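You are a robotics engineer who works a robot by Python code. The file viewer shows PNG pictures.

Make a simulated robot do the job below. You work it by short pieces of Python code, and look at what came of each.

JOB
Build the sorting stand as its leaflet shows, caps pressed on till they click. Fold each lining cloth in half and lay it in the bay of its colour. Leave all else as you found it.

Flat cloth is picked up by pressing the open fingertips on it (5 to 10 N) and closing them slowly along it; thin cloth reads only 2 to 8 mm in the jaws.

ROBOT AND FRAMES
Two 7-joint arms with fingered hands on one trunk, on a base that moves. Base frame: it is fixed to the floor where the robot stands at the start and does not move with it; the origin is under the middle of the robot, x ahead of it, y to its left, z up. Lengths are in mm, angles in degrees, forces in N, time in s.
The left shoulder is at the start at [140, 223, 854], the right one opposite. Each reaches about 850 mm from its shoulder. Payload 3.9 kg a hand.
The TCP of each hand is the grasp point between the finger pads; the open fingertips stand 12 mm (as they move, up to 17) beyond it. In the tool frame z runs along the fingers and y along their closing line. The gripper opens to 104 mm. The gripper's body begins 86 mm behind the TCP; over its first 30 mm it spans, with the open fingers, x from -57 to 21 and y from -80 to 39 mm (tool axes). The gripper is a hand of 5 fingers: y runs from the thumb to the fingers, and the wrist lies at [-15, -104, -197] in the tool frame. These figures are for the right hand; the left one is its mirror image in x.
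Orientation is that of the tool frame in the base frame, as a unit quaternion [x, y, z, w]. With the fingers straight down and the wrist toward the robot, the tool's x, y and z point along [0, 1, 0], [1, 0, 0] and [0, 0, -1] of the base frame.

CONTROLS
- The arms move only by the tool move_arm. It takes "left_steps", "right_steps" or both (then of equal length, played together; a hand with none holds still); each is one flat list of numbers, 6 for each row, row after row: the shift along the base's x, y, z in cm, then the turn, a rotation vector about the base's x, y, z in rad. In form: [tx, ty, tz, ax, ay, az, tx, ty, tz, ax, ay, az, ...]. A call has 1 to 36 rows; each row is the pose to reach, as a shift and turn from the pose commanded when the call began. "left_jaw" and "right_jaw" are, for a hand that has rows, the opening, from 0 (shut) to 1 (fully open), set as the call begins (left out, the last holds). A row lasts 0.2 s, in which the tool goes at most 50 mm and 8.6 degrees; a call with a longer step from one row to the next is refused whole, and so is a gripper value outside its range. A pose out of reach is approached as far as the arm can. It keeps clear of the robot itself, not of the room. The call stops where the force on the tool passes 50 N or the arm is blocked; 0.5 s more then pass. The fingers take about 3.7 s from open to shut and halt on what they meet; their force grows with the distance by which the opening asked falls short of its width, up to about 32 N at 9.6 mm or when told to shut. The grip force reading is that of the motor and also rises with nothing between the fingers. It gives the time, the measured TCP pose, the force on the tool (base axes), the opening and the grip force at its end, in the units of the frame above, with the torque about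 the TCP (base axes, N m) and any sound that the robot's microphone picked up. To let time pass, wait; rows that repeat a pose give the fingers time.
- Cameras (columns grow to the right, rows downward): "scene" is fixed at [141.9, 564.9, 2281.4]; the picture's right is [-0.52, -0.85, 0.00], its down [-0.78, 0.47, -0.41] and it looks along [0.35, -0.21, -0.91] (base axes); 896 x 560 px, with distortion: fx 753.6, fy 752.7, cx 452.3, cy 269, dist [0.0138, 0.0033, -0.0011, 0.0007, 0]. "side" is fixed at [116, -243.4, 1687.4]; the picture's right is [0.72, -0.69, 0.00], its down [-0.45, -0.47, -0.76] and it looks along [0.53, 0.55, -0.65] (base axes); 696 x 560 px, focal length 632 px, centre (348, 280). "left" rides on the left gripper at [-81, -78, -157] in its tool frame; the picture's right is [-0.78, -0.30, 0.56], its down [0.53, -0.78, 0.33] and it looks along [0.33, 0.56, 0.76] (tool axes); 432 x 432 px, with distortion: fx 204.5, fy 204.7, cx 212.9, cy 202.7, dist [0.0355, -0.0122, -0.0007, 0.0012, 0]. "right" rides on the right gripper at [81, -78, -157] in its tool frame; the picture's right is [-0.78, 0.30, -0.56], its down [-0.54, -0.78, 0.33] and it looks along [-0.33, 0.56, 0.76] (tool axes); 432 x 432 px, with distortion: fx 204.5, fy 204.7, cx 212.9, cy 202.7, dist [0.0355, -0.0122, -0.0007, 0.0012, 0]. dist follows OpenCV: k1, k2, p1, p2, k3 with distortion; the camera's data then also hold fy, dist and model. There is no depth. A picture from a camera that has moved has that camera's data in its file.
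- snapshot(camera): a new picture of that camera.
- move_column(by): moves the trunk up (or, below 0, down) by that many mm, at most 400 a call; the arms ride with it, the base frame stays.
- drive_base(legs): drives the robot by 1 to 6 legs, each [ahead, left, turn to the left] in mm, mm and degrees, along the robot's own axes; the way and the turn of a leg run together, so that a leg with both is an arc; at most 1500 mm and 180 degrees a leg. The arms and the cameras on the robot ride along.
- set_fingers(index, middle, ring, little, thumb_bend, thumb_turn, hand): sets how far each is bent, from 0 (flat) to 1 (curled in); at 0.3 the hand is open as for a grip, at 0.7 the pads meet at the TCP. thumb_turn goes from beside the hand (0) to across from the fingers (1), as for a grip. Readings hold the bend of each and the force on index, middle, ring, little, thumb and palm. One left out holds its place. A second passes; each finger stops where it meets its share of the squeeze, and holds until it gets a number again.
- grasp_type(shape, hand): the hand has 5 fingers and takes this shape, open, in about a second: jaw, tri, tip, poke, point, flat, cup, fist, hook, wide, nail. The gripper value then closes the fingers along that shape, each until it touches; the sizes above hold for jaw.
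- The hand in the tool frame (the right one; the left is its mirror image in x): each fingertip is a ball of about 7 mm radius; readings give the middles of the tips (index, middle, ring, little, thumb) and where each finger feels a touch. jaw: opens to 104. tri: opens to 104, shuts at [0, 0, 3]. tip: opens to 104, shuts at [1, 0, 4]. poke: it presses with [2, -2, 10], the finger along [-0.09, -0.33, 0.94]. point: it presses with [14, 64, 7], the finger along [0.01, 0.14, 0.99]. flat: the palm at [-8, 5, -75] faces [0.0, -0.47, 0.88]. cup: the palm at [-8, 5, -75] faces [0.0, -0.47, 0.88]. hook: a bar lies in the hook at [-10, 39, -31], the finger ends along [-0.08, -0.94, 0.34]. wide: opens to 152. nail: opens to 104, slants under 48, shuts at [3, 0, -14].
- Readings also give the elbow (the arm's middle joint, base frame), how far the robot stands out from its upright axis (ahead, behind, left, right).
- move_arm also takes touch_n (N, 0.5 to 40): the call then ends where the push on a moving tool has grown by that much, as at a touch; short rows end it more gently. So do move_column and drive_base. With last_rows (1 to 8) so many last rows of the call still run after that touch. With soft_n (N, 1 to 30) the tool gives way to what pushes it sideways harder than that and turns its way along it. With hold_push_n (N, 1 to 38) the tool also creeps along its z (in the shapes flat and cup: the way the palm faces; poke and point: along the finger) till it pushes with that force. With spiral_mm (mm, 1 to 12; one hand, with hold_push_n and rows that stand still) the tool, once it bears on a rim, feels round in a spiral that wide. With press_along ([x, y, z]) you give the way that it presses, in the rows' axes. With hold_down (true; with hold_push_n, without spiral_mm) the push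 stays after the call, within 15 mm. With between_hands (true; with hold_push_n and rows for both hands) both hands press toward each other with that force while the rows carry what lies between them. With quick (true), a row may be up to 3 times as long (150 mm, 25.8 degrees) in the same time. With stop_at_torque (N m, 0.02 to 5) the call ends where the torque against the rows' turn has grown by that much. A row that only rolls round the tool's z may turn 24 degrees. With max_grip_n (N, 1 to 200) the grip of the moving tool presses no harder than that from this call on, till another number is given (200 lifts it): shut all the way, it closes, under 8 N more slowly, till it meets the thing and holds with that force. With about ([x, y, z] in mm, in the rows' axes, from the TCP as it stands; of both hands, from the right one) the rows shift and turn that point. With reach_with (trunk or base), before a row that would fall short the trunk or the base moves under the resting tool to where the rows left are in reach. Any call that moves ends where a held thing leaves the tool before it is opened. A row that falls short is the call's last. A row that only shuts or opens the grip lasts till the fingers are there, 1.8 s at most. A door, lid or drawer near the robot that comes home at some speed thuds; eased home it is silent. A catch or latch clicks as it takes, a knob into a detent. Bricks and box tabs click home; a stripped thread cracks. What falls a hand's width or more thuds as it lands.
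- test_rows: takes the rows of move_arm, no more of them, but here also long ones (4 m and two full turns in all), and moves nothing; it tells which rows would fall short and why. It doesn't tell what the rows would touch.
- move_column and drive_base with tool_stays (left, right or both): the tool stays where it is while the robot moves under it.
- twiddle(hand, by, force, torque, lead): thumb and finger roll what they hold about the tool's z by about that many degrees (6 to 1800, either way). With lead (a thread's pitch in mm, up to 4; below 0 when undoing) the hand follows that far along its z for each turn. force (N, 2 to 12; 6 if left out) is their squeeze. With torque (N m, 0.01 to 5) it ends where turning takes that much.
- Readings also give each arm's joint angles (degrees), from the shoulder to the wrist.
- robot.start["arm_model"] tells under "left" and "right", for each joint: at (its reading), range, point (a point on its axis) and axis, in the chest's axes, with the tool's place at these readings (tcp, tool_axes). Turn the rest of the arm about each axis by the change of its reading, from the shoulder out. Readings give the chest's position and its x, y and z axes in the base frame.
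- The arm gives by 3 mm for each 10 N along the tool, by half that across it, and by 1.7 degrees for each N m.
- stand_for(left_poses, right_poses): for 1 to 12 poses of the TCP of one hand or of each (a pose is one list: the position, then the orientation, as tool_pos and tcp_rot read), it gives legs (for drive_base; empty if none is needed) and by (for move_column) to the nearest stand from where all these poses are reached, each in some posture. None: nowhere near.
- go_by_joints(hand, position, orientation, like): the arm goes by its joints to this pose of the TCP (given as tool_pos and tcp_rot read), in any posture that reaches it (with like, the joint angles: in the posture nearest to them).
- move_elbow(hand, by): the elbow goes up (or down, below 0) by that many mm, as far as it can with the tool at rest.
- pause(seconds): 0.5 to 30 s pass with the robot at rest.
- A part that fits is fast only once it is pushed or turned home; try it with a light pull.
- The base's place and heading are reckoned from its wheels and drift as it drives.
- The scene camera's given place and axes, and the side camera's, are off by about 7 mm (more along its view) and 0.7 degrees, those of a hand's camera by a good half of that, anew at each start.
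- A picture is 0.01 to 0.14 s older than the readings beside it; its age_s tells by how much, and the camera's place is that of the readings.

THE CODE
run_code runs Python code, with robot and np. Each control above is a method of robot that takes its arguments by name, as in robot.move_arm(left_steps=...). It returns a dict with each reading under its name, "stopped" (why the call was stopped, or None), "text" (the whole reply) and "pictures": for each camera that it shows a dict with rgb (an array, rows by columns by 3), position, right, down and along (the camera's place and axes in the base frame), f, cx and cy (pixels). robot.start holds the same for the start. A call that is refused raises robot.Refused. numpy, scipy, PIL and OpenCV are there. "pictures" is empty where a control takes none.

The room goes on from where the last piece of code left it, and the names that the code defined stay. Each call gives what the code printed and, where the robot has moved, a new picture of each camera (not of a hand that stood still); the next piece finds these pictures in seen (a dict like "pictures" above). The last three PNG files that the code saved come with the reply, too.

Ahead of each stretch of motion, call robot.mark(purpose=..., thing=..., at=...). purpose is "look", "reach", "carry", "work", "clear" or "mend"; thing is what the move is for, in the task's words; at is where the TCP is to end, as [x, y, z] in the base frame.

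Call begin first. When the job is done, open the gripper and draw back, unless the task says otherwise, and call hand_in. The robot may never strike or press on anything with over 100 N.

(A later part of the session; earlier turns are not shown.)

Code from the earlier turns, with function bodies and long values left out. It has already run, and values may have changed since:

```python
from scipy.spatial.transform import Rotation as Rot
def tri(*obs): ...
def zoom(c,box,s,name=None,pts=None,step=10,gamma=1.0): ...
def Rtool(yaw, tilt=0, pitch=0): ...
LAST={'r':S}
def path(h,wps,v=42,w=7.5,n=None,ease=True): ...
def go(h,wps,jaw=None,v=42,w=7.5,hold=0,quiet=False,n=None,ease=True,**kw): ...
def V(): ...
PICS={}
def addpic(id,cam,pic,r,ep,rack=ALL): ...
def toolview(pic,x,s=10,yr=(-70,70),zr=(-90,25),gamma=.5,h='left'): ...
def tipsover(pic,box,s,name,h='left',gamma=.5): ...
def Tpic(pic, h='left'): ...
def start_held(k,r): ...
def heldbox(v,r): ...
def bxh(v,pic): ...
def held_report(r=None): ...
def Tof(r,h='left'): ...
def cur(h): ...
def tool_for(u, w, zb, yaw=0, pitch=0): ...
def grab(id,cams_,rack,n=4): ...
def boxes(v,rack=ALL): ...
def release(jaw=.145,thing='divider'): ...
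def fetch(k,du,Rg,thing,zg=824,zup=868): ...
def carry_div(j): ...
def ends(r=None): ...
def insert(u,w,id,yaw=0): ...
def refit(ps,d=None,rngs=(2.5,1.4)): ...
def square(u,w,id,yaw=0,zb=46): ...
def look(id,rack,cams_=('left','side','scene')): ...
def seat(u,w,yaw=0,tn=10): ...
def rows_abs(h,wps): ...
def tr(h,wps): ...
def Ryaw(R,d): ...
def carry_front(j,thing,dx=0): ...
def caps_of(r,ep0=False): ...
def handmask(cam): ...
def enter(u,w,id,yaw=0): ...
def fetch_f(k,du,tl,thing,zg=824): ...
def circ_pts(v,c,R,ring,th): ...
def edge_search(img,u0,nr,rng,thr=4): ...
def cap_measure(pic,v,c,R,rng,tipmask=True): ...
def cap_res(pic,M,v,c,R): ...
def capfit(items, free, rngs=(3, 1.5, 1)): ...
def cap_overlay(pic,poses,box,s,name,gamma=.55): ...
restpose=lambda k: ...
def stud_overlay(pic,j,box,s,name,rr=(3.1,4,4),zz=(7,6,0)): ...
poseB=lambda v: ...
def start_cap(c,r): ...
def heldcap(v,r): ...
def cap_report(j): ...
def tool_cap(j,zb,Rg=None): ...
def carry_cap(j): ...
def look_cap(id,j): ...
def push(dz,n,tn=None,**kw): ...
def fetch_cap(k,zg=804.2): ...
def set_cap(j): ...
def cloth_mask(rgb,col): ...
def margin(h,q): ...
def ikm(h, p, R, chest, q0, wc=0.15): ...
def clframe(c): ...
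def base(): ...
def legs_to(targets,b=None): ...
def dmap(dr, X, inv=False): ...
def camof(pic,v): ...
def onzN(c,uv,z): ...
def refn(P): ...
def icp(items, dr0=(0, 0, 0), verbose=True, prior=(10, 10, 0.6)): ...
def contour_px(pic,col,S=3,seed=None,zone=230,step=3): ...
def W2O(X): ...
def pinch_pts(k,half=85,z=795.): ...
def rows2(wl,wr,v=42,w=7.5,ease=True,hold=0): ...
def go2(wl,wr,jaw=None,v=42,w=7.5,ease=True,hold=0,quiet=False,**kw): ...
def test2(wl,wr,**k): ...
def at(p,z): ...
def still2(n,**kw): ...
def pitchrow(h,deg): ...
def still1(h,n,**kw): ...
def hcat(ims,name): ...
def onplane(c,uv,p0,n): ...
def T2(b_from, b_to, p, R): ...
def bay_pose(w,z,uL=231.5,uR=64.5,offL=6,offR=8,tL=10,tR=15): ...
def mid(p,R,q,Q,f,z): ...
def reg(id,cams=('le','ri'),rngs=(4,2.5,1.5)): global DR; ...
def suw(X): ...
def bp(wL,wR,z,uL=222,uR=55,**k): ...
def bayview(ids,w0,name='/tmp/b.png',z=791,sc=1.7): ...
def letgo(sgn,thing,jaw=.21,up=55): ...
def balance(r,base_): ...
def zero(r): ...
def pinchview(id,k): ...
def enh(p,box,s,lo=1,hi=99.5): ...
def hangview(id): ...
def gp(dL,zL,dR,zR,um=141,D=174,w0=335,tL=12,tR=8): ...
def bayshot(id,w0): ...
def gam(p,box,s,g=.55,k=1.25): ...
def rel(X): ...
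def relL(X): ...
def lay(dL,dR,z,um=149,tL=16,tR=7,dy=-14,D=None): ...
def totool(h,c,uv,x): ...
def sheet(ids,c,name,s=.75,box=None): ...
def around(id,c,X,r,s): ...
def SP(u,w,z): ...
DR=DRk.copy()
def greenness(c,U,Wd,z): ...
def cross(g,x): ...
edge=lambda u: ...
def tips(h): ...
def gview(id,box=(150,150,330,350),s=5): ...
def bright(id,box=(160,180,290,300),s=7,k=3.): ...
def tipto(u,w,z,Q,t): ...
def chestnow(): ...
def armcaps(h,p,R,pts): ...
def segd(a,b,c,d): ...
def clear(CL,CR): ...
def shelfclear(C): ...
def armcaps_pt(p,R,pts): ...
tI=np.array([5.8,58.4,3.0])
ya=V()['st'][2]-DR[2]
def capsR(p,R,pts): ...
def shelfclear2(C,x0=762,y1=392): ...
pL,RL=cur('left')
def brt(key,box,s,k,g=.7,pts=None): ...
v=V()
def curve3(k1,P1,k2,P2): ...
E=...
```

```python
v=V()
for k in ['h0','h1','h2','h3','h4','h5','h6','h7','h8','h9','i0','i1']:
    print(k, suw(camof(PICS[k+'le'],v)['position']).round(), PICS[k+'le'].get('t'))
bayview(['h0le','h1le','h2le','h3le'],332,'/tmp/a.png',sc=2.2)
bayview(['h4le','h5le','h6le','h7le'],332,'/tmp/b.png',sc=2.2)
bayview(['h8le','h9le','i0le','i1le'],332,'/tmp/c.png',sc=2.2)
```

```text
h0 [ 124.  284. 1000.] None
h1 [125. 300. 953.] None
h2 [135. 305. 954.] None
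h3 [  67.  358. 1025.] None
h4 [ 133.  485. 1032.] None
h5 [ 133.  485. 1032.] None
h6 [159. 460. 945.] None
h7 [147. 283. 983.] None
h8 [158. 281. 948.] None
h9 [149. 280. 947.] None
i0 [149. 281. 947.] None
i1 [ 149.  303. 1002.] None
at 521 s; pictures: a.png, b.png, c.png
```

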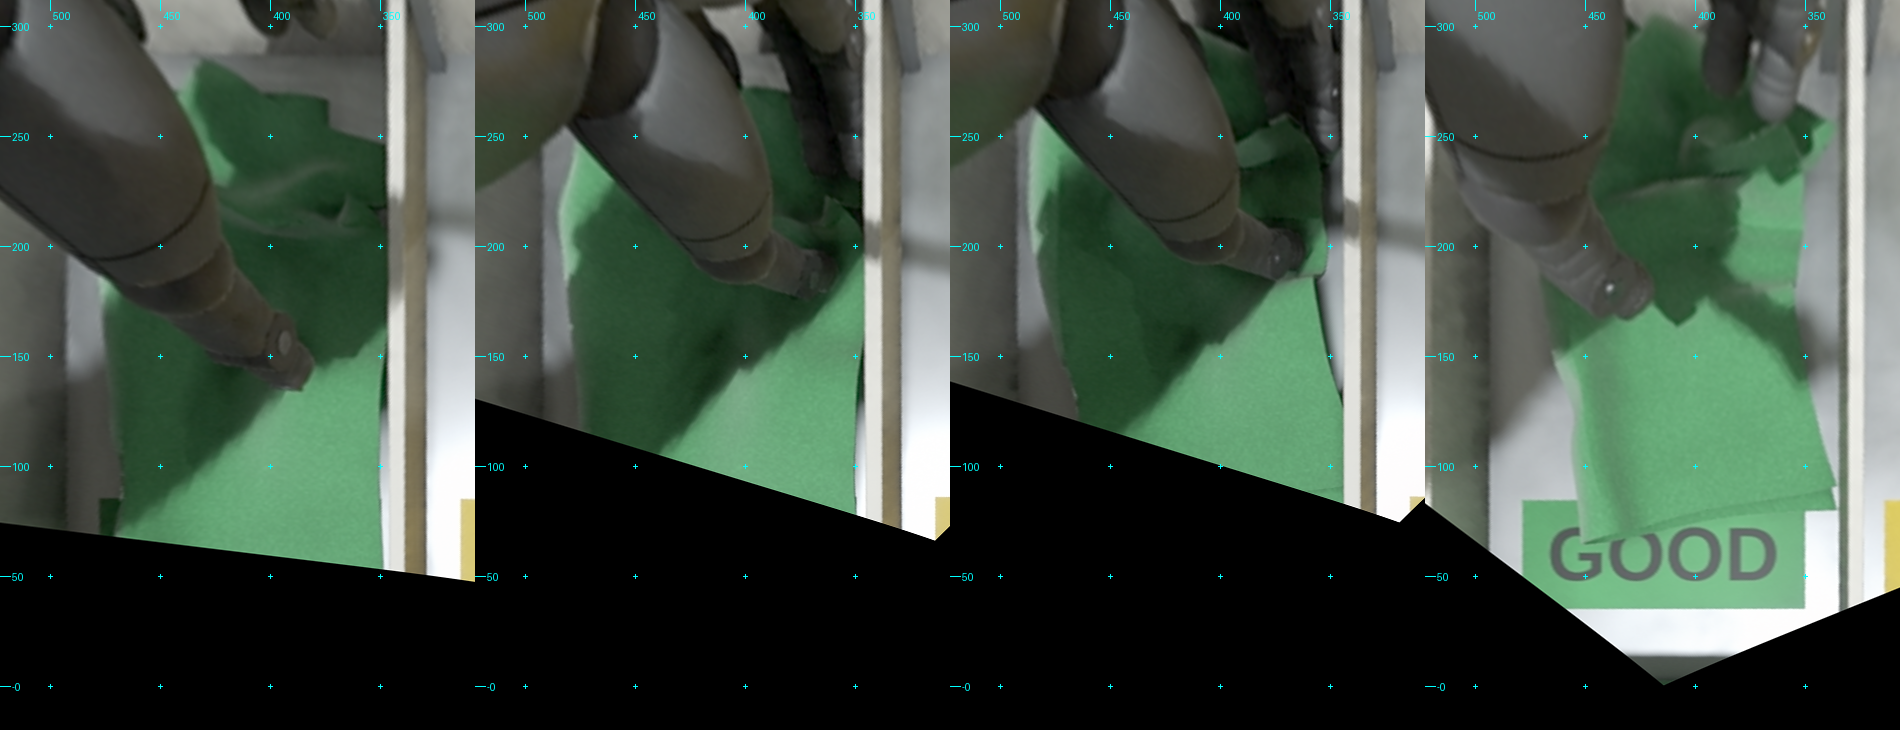

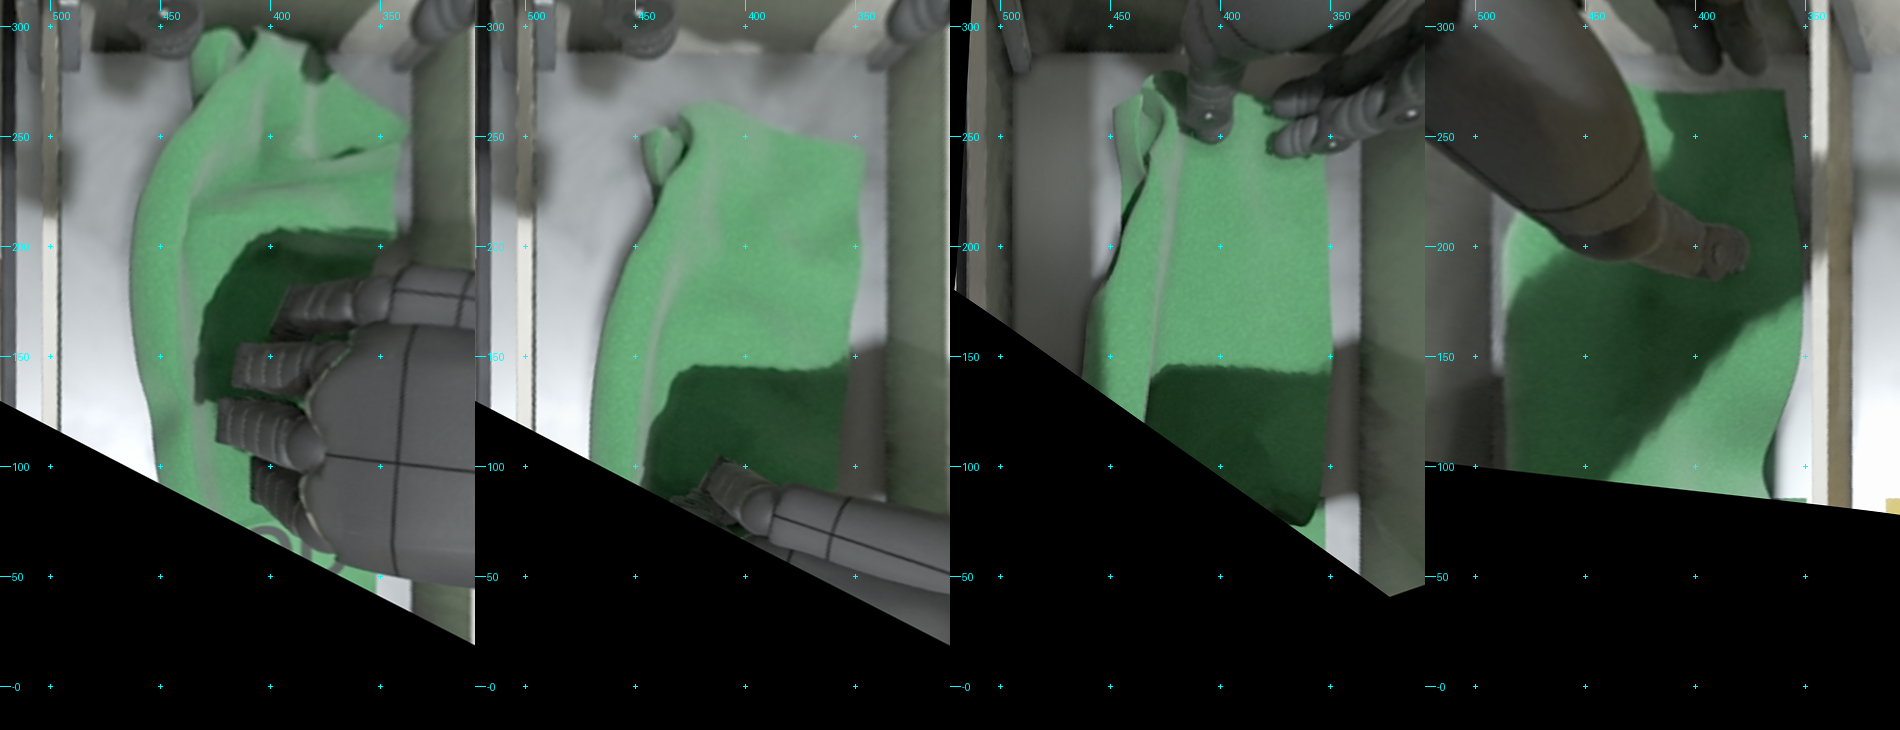

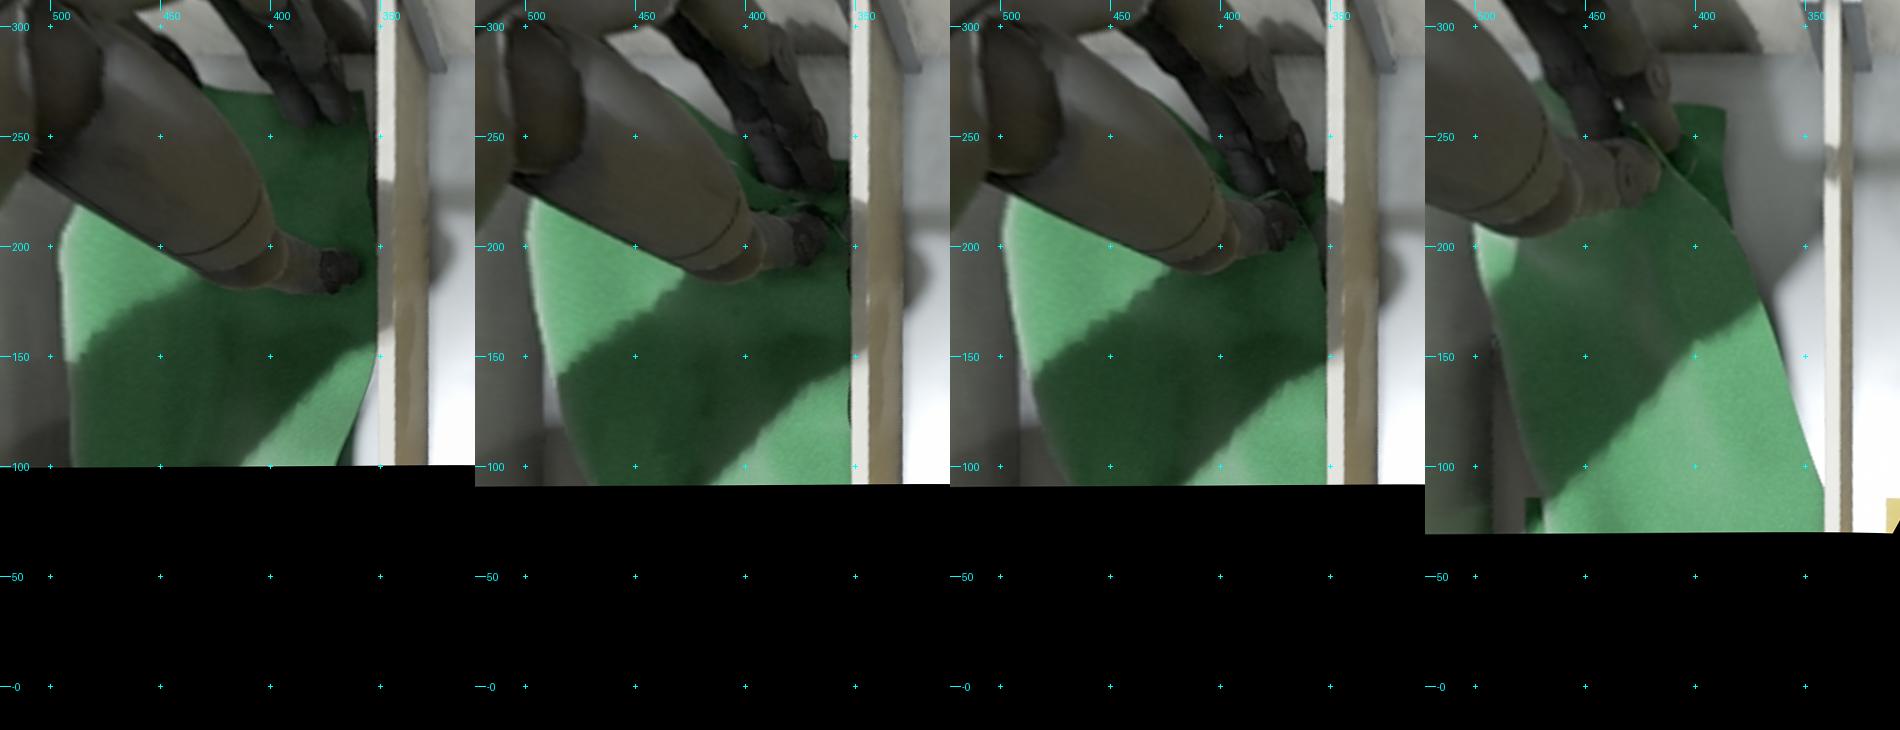

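```python
hcat([brt('j7le',(205,165,300,255),9,1.6,.6),brt('j7ri',(205,40,265,180),6,1.6,.6),brt('j7si',(275,190,330,240),12,2,.6)],'/tmp/a.png')
print('outer')
E=curve3('j7le',[(290,175),(275,178),(265,180.5),(260,185),(256,191),(248,197),(238,204),(229,210),(222,215)],'j7ri',[(237,178),(238,160),(240,148),(244,135),(245.5,125),(244,112),(242.5,95),(240.5,75),(240,62)])
print('outer/side')
E=curve3('j7ri',[(245.5,125),(244,112),(242.5,95),(240.5,75),(240,62)],'j7si',[(319,219),(314,217),(309,213),(304,210),(299,207),(295,205)])
print('dark')
E=curve3('j7le',[(260,185),(255,196),(248,207),(241,218),(234,230)],'j7ri',[(245,125),(241,108),(237,92),(230,75),(225,62)])
```

```text
outer
(290, 175) [238. 160.] [258. 415. 806.] 0.3
(275, 178) [240. 150.] [264. 430. 805.] 0.3
(265, 180.5) [243. 140.] [263. 440. 812.] 0.3
(260, 185) [245. 128.] [253. 445. 826.] 0.3
(256, 191) [245. 117.] [244. 449. 834.] 0.4
(248, 197) [244. 107.] [241. 458. 836.] 0.5
(238, 204) [242.  93.] [236. 469. 841.] 0.4
(229, 210) [241.  82.] [233. 480. 844.] 0.1
(222, 215) [240.  73.] [230. 488. 846.] 0.0
outer/side
(245.5, 125) [317. 218.] [251. 445. 829.] 0.4
(244, 112) [312. 216.] [246. 457. 833.] 0.4
(242.5, 95) [306. 211.] [242. 475. 837.] 0.1
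(240.5, 75) [299. 207.] [235. 491. 843.] 0.4
(240, 62) [296. 205.] [226. 494. 851.] 0.4
dark
(260, 185) [245. 125.] [250. 444. 829.] 1.8
(255, 196) [242. 113.] [239. 451. 835.] 0.3
(248, 207) [238.  98.] [228. 460. 841.] 0.7
(241, 218) [233.  83.] [219. 470. 845.] 0.4
(234, 230) [227.  68.] [209. 479. 847.] 0.0
at 521 s; pictures: a.png
```

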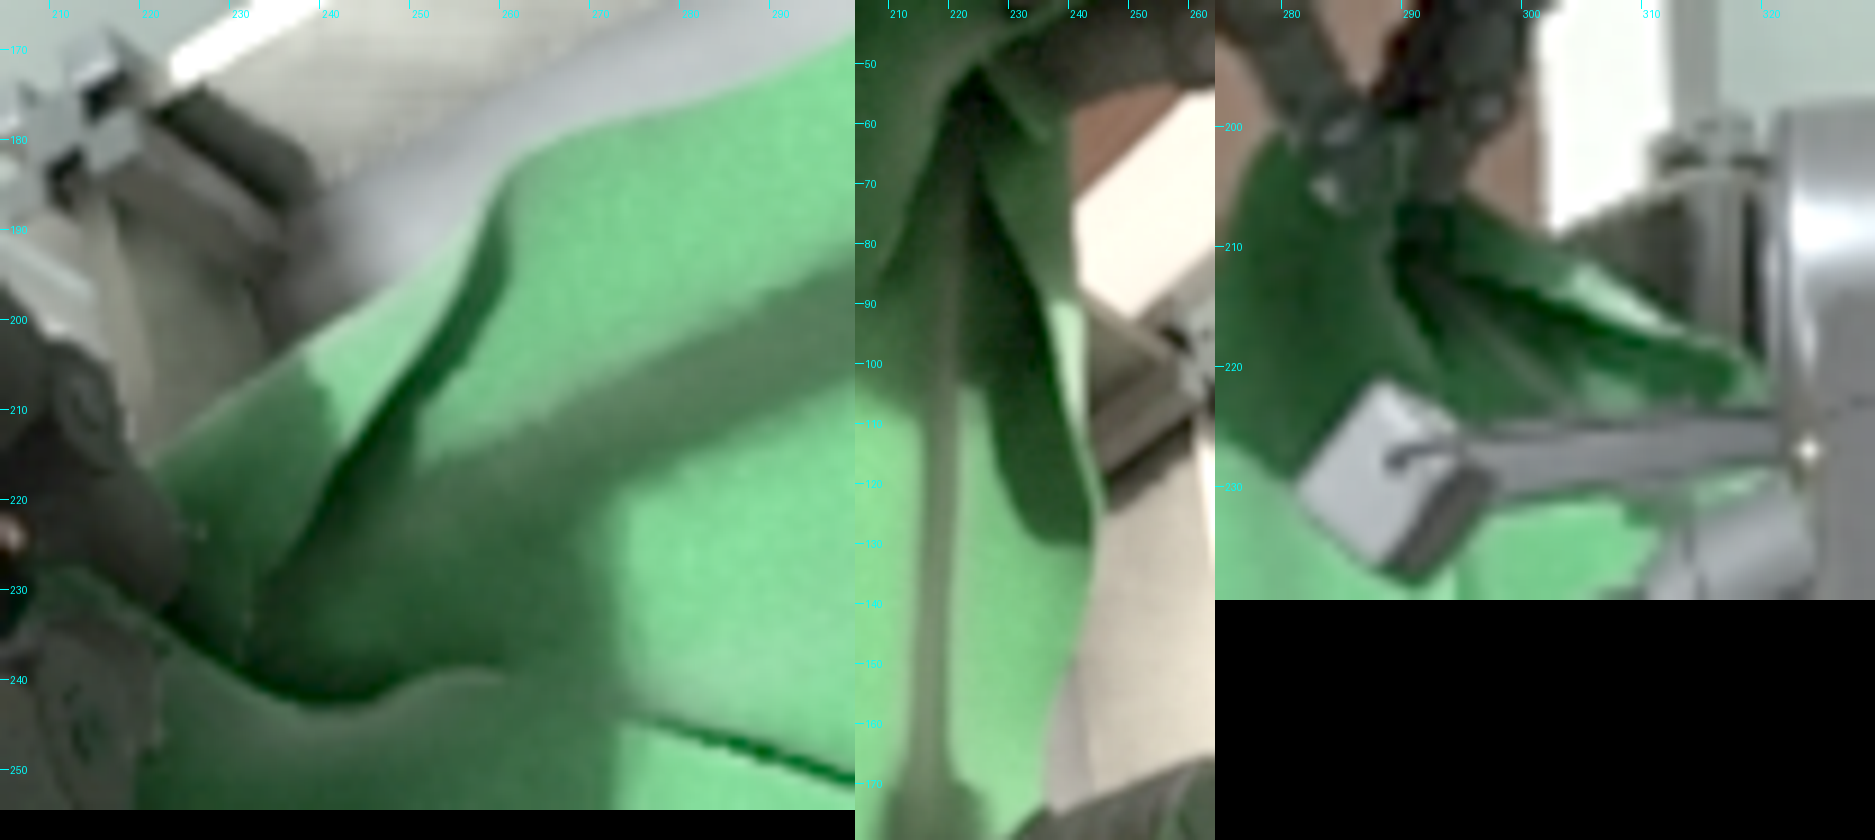

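```python
robot.mark(purpose='mend',thing='green lining cloth: lay the bottom layer out to the fold line',at=[float(x) for x in SP(222,480,850)])
r=go('left',[(SP(214,488,859),RL),(SP(222,480,850),RL)],v=9)
gview('j8'); bayview(['j8le','j8sc','j8ri'],332,'/tmp/b.png',sc=2.6)
hcat([brt('j8le',(195,160,345,310),6,1.8),brt('j8ri',(150,0,300,190),5,1.8)],'/tmp/a.png')
zoom(PICS['j8si']['pic'],(200,170,370,300),6,'/tmp/c.png',step=20,gamma=.5)
```

```text
t 522.3 stopped None base [232.3, 493.8, -4.2] chest [244.4, 493.4, 1083.5]
left p [900.2, 720.4, 849.5] F [0.3, 0.1, 0.1] M [0.0, 0.04, -0.02] w 6.1 g 15.1 ff [0.0, 0.1, 0.1, 0.1, 0.1, 0.0]
    q [75.6, 41.6, -60.0, 83.1, 46.3, -75.6, 42.1] el [553.0, 898.0, 992.0]
    left joints allow a turn about the tool's z of : [90.0, -100.0]
at 522 s; pictures: scene, left, side, b.png, a.png, c.png
```

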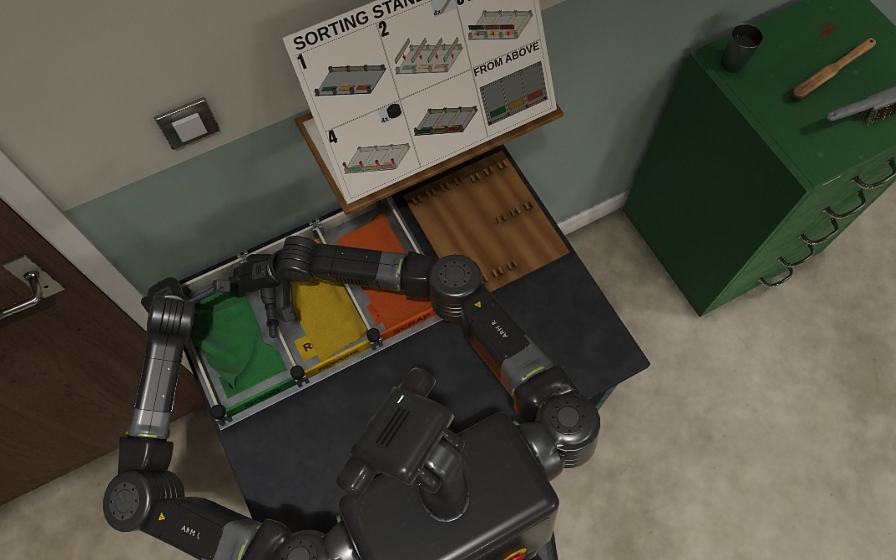

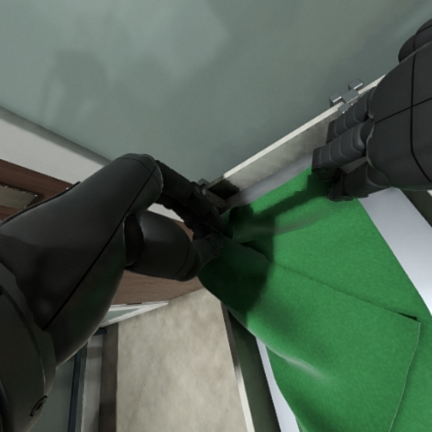

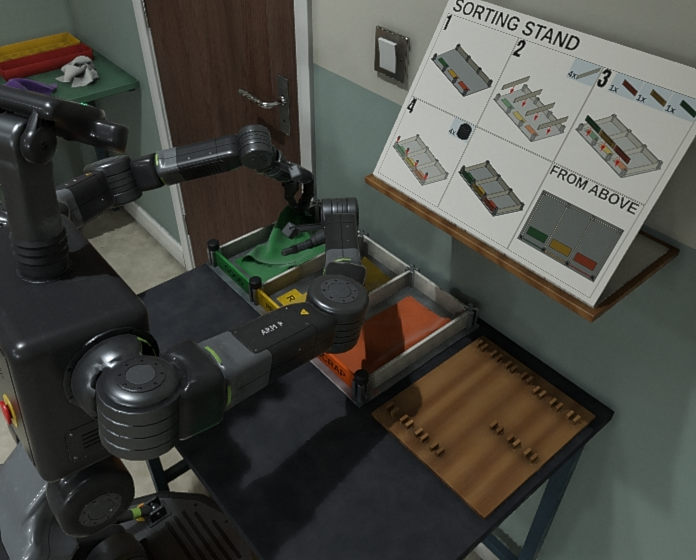

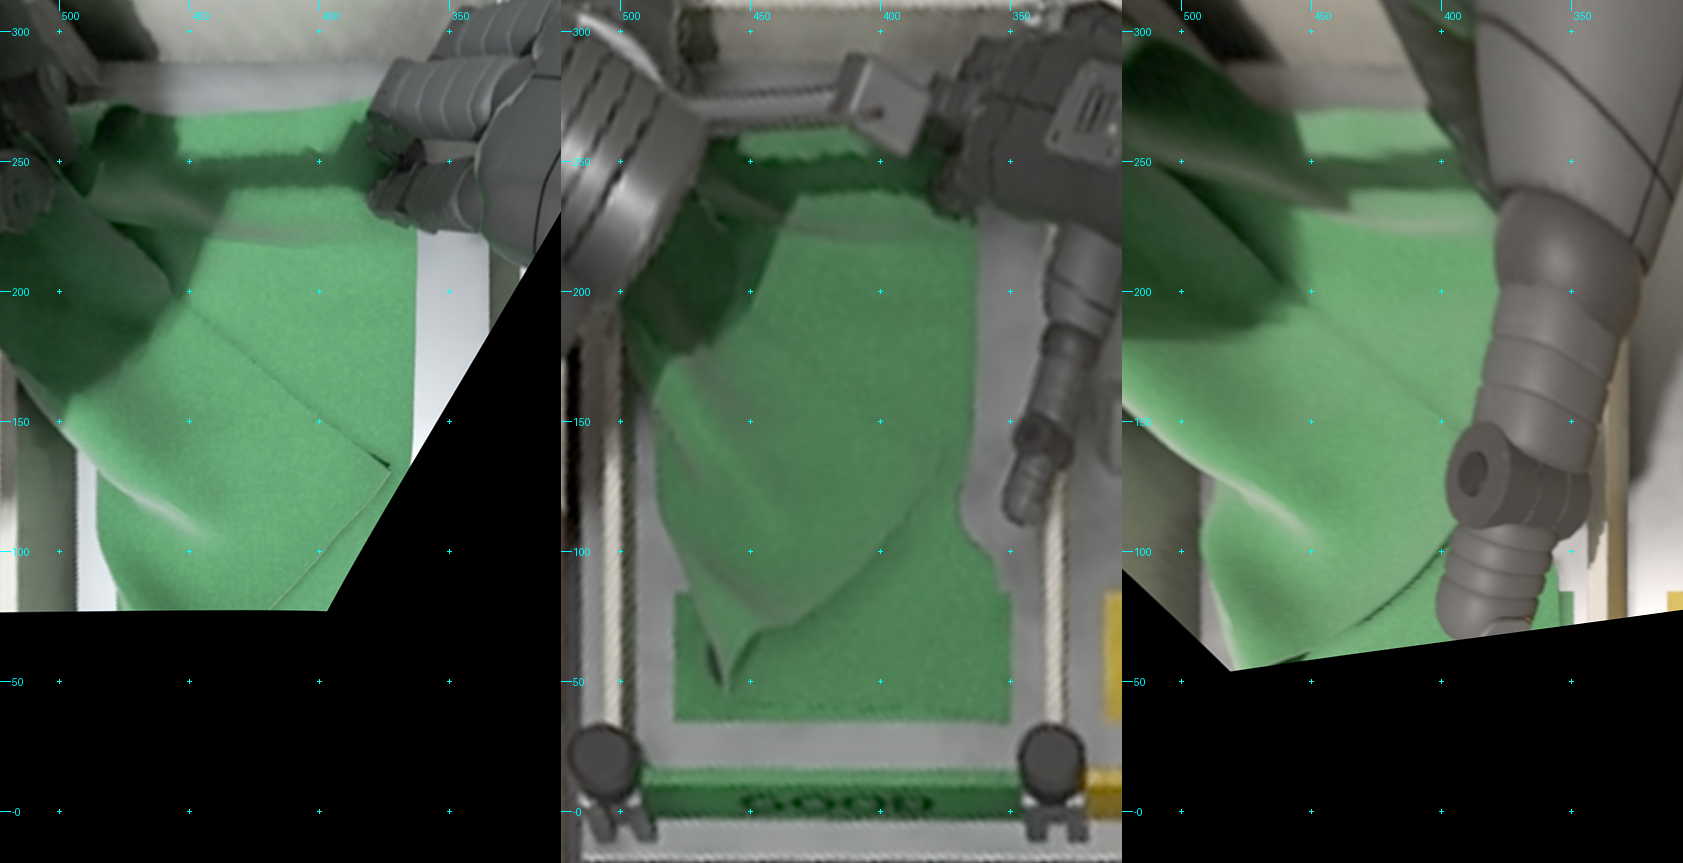

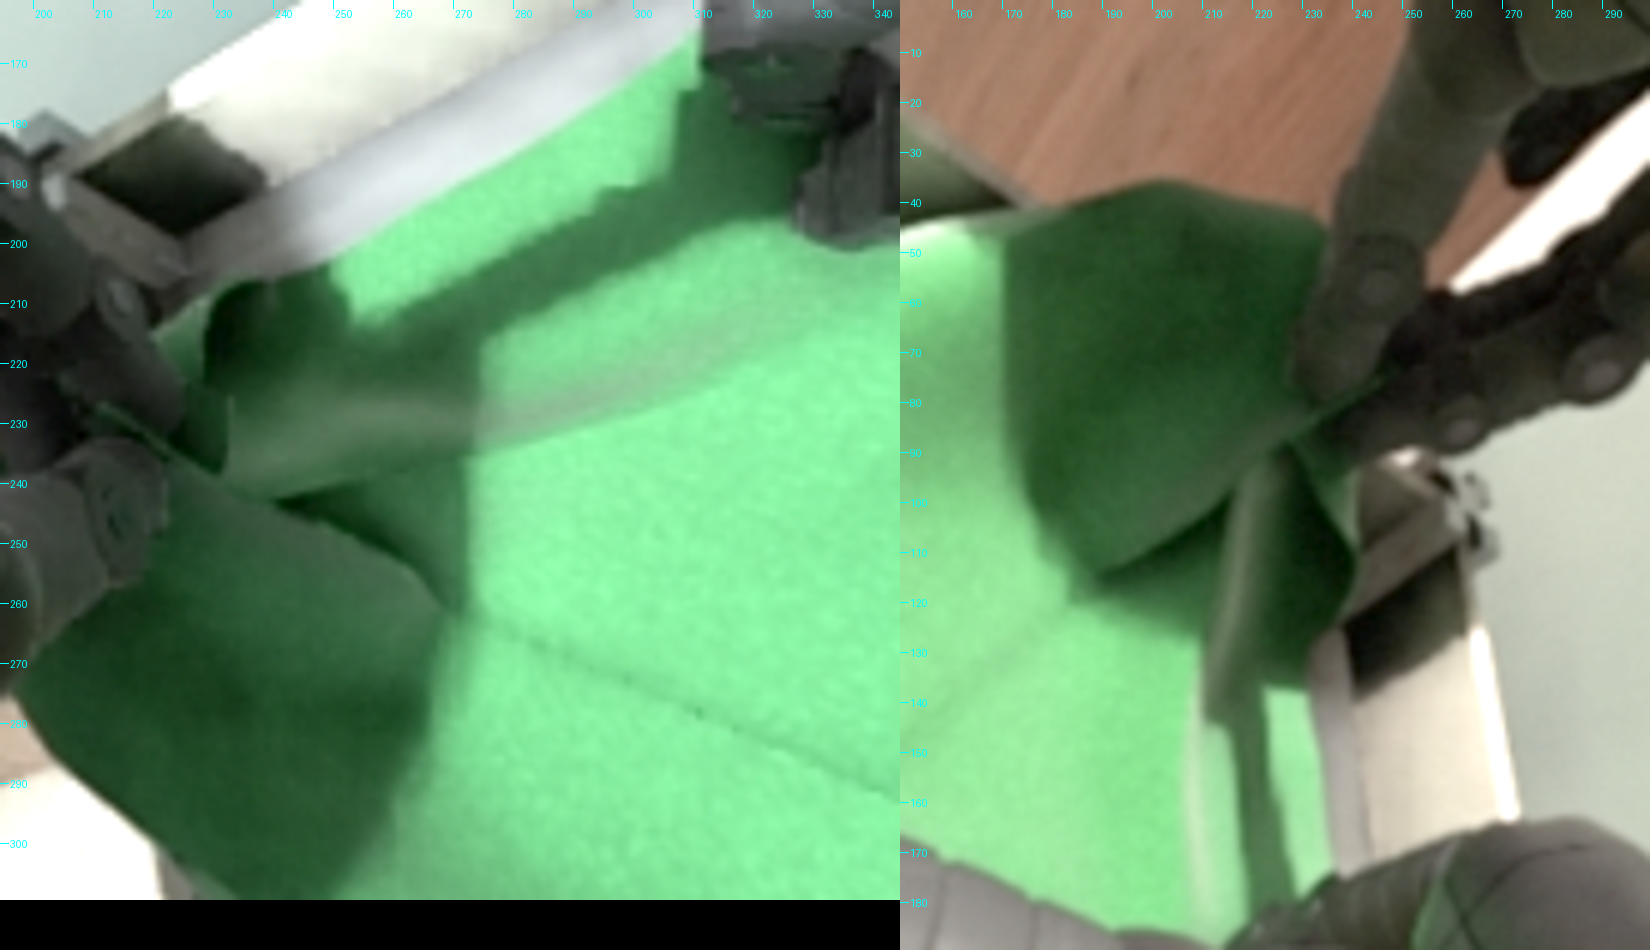

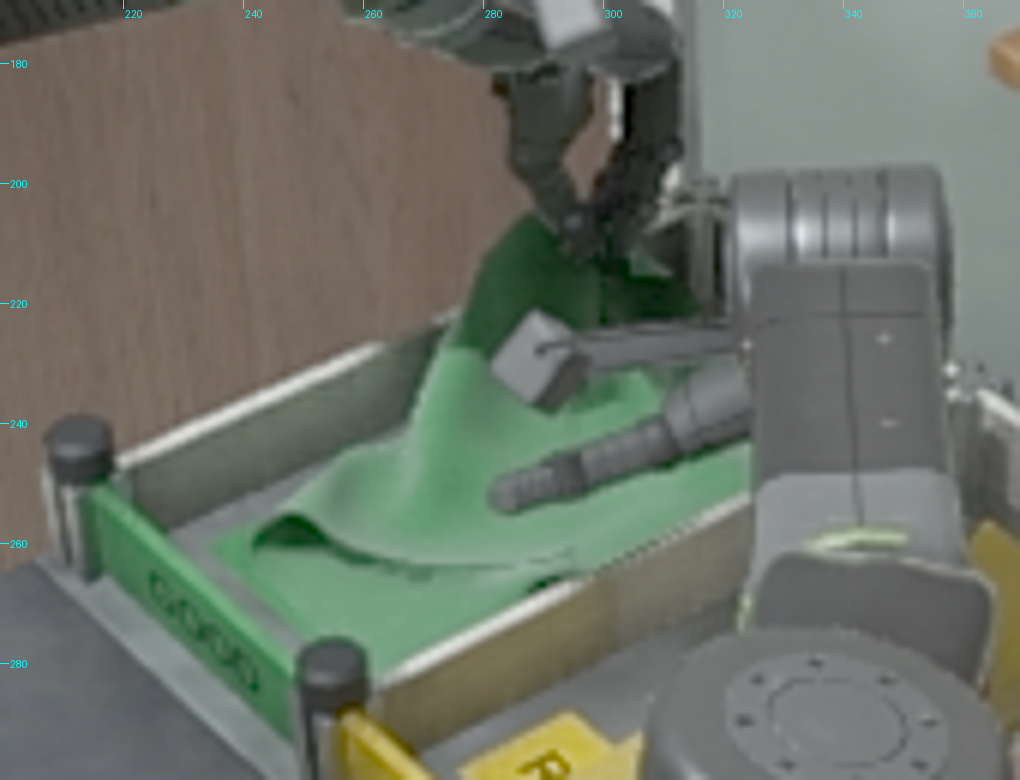

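```python
ch=chestnow(); r=LAST['r']; qR=np.array(r['right_joint angles']); qL=np.array(r['left_joint angles'])
pR,RR=cur('right'); q,e,pts=ikm('right',pR,RR,ch,qR,0); CR=capsR(pR,RR,pts)
P=(224,450,842); q,e,pts=ikm('left',SP(*P),RL,ch,qL,.15); c=clear(armcaps('left',SP(*P),RL,pts),CR); print(c)
assert c[0]>15
robot.mark(purpose='mend',thing='green lining cloth: close the fold',at=[float(x) for x in SP(210,380,800)])
r=go('left',[(SP(*P),RL)],v=8)
gview('j9'); bayview(['j9le','j9sc','j9ri'],332,'/tmp/b.png',sc=2.6)
hcat([brt('j9le',(195,160,345,310),6,1.8),brt('j9ri',(170,0,320,190),5,1.8)],'/tmp/a.png')
zoom(PICS['j9si']['pic'],(200,170,370,300),6,'/tmp/c.png',step=20,gamma=.5)
```

```text
(np.float64(36.15043194254834), 'cam', 'palm')
t 523.6 stopped None base [232.3, 493.8, -4.2] chest [244.5, 493.3, 1082.9]
left p [900.1, 691.0, 842.5] F [0.1, -0.3, -0.3] M [0.05, 0.0, -0.01] w 6.1 g 14.7 ff [0.0, 0.0, 0.0, 0.0, 0.0, 0.0]
    q [76.4, 38.7, -62.5, 83.1, 44.8, -76.0, 45.7] el [563.0, 884.0, 991.0]
    left joints allow a turn about the tool's z of : [90.0, -100.0]
at 524 s; pictures: scene, left, side, b.png, a.png, c.png
```

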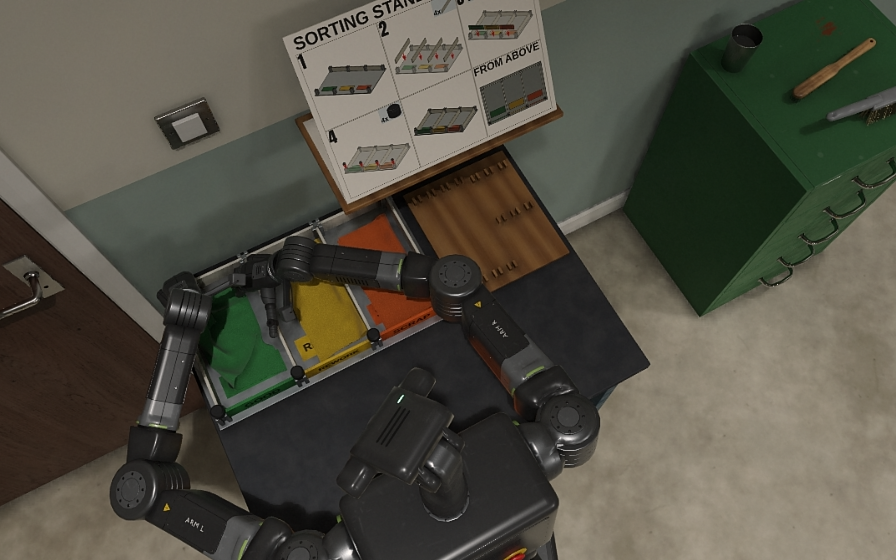

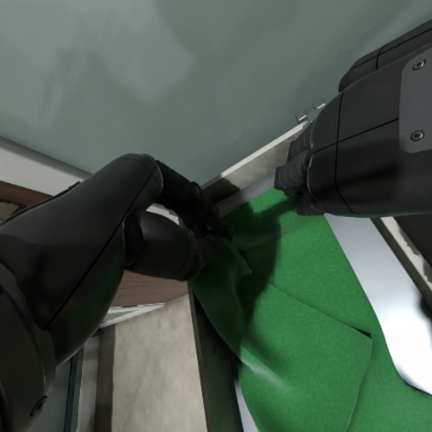

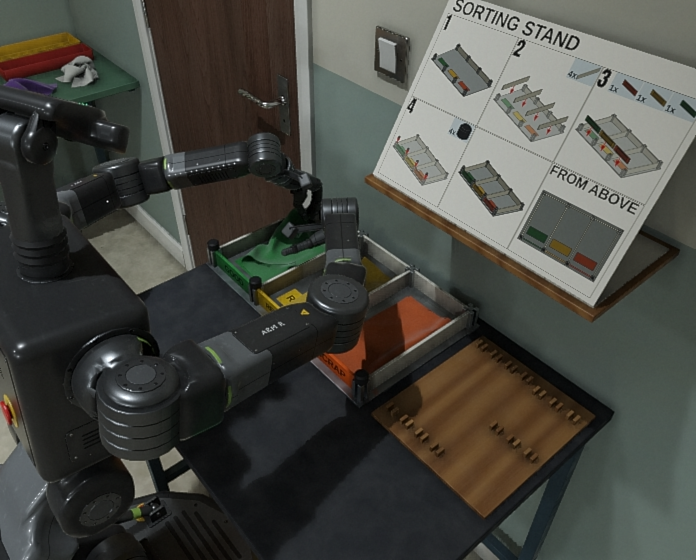

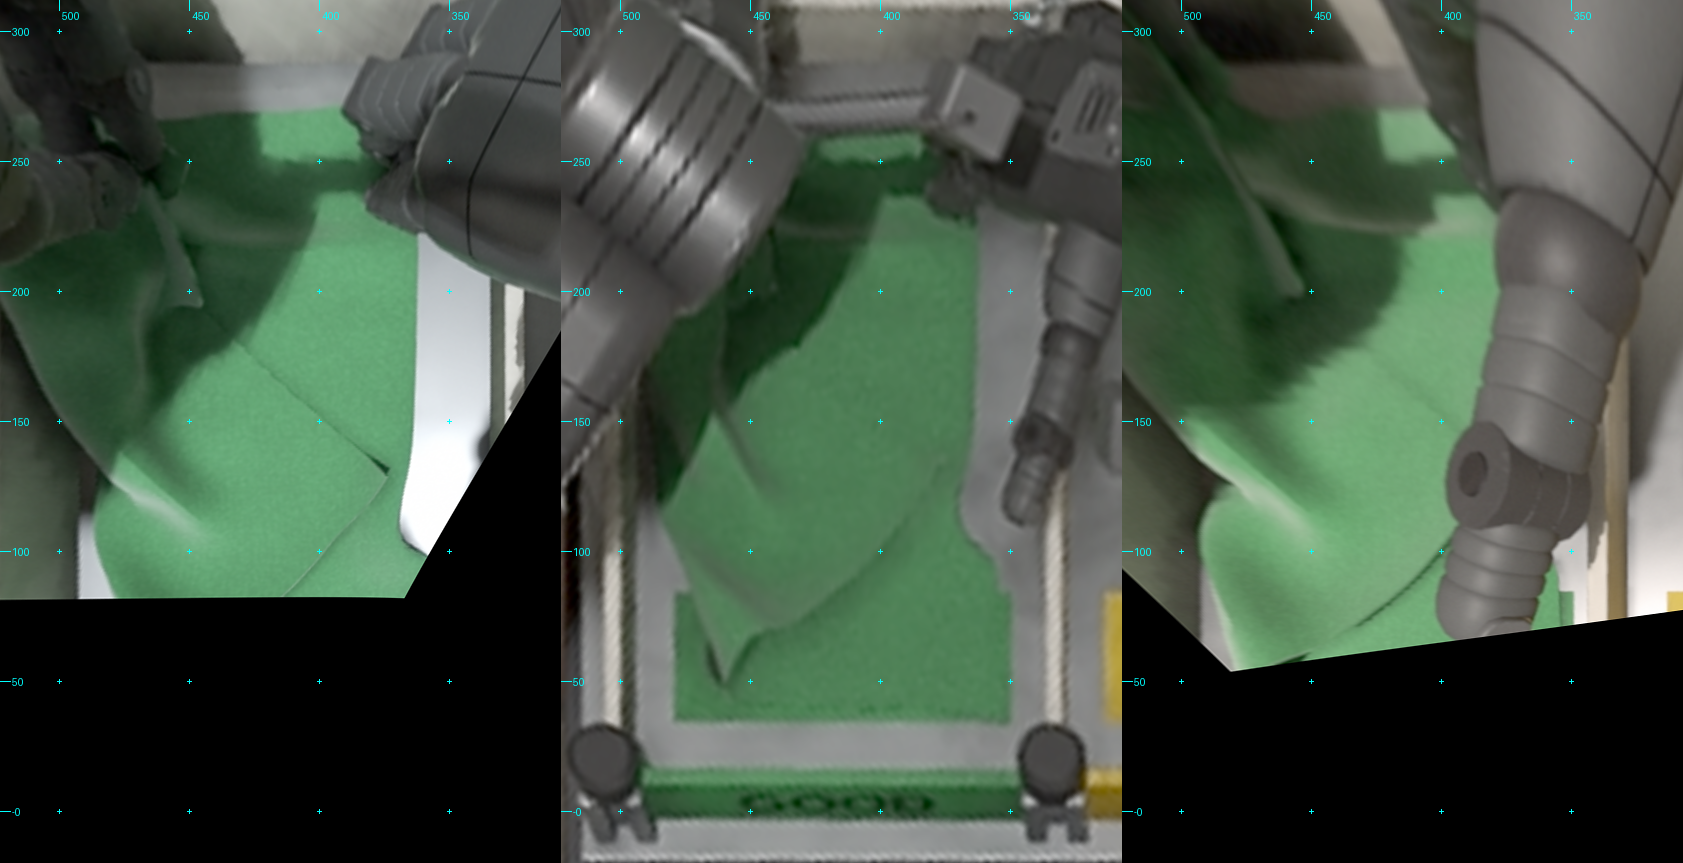

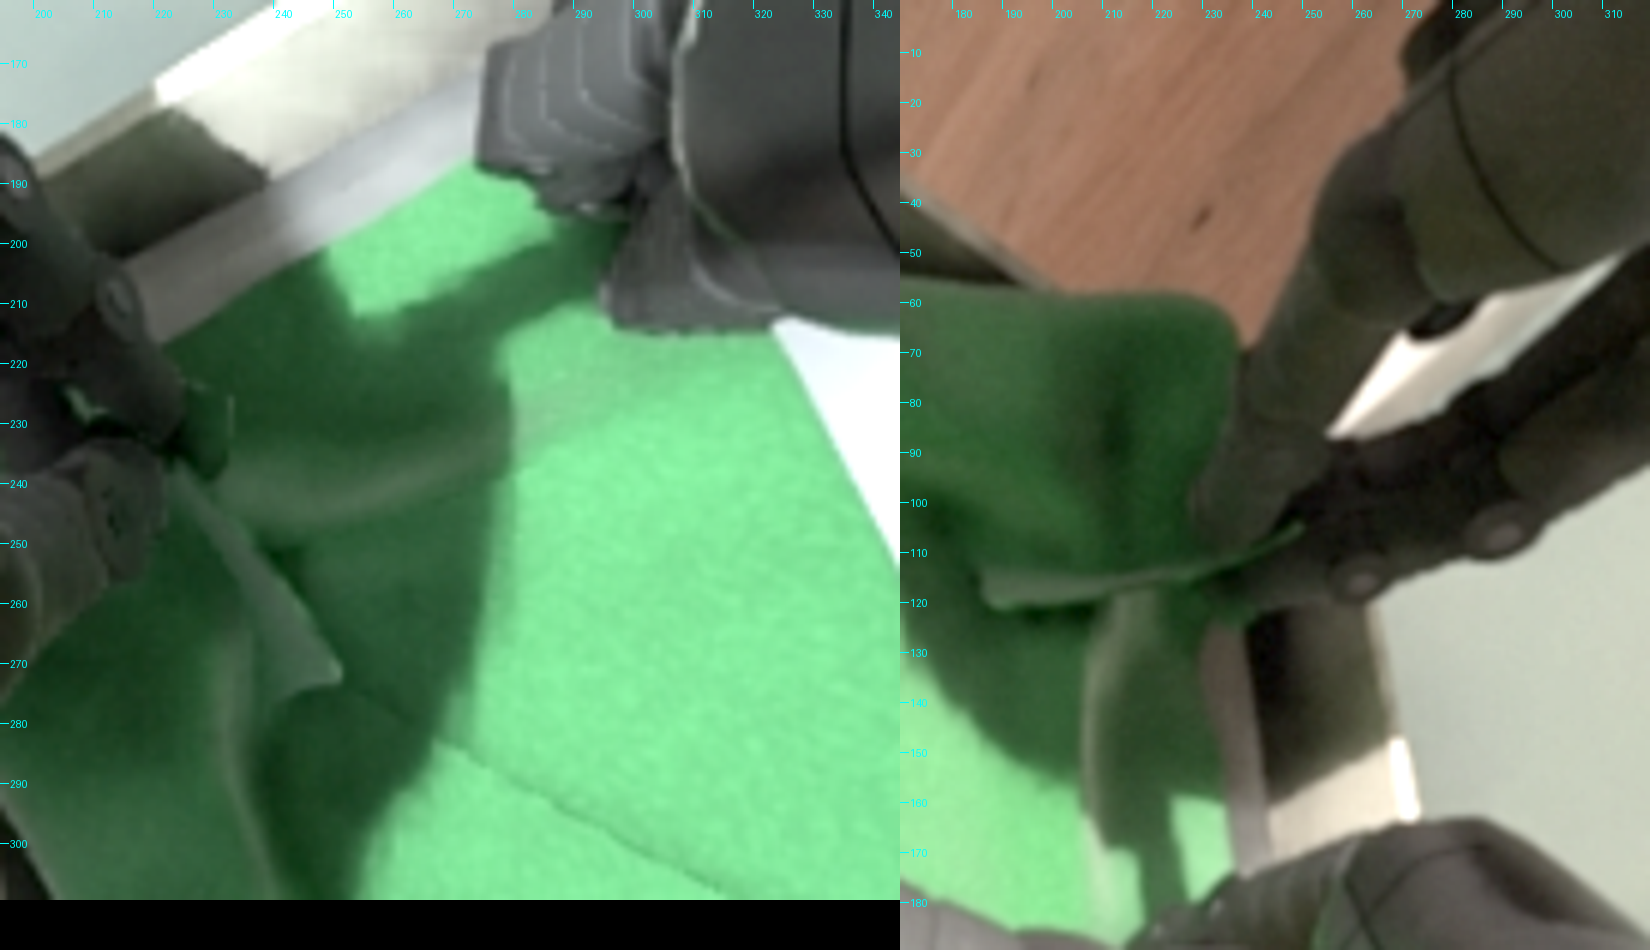

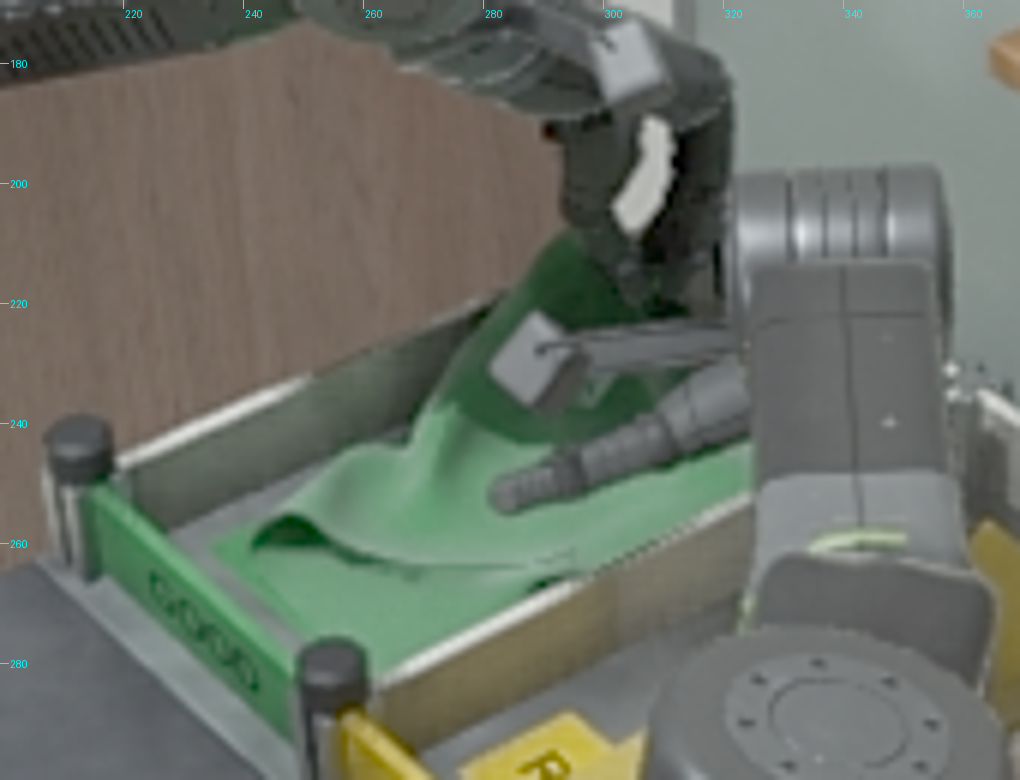

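```python
ch=chestnow(); r=LAST['r']; qR=np.array(r['right_joint angles']); qL=np.array(r['left_joint angles'])
pL,RL=cur('left'); q,e,pts=ikm('left',pL,RL,ch,qL,0); CL=armcaps('left',pL,RL,pts)
Qa=Rtool(ya+60,-8,0); Qb=Rtool(ya+65,-15,0); Qm=Rtool(ya+62,-11,0)
retreat=[(tipto(231,372,812,Qa,tI),Qa),(tipto(226,364,846,Qa,tI),Qa),(tipto(185,315,856,Qm,tI),Qm),(tipto(85,300,865,Qb,tI),Qb)]
def scanR(wps,CL,p0R0=None):
    rows=path('right',wps,20); p0,R0=cur('right')
    for a in rows:
        P=p0+a[:3]*10; Q_=Rot.from_rotvec(a[3:])*R0
        q,e,pts=ikm('right',P,Q_,ch,qR,0.05); C=capsR(P,Q_,pts); c=clear(CL,C)
        print(suw(dmap(DR,P+Q_.apply(tI))).round(),'e%.0f clr %.0f %s/%s shelf axis %.0f'%(e,c[0],c[1],c[2],shelfclear2(C)[0]))
scanR(retreat,CL)
PLf=SP(240,376,798); q,e,pts=ikm('left',PLf,RL,ch,qL,.15); CLf=armcaps('left',PLf,RL,pts); print('left final',e,q.round())
for (u,w,z) in ((85,300,865),(105,360,850),(125,390,820),(130,392,795),(90,375,795),(50,366,795)):
    P=tipto(u,w,z,Qb,tI); q,e,pts=ikm('right',P,Qb,ch,qR,.15); c=clear(CLf,capsR(P,Qb,pts)); print((u,w,z),'e%.0f'%e,q.round(),'clr %.0f %s/%s'%c)
```

```text
[232. 373. 805.] e0 clr 28 cam/palm shelf axis 116
[230. 371. 820.] e0 clr 20 cam/palm shelf axis 104
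[228. 367. 839.] e0 clr 11 cam/palm shelf axis 90
[224. 361. 848.] e0 clr 9 cam/palm shelf axis 82
[215. 345. 851.] e0 clr 12 cam/palm shelf axis 78
[201. 327. 854.] e0 clr 20 cam/palm shelf axis 74
[185. 315. 856.] e0 clr 26 cam/palm shelf axis 76
[169. 311. 858.] e0 clr 25 cam/fing shelf axis 80
[151. 308. 860.] e0 clr 27 cam/fing shelf axis 88
[133. 305. 862.] e0 clr 34 cam/fing shelf axis 99
[116. 303. 863.] e0 clr 42 cam/fing shelf axis 112
[ 99. 301. 864.] e0 clr 51 cam/fing shelf axis 125
[ 85. 300. 865.] e0 clr 60 cam/fing shelf axis 138
left final 0.0013404200368510482 [ 76.  28. -68.  75.  40. -73.  52.]
(85, 300, 865) e0 [ 97.  24. -92. 106.  62. -58.  21.] clr 33 fore/fing
(105, 360, 850) e0 [ 96.  13. -93.  94.  61. -56.  21.] clr -8 fore/fing
(125, 390, 820) e0 [ 91.   6. -93.  84.  59. -54.  18.] clr -16 fore/palm
(130, 392, 795) e0 [ 90.   5. -95.  82.  58. -51.  17.] clr -3 wrist/palm
(90, 375, 795) e0 [ 92.  10. -98.  94.  53. -53.  27.] clr 23 fore/palm
(50, 366, 795) e0 [  93.   12. -100.  103.   49.  -56.   36.] clr 45 fore/palm
at 524 s; pictures: none, as the robot has not moved
```

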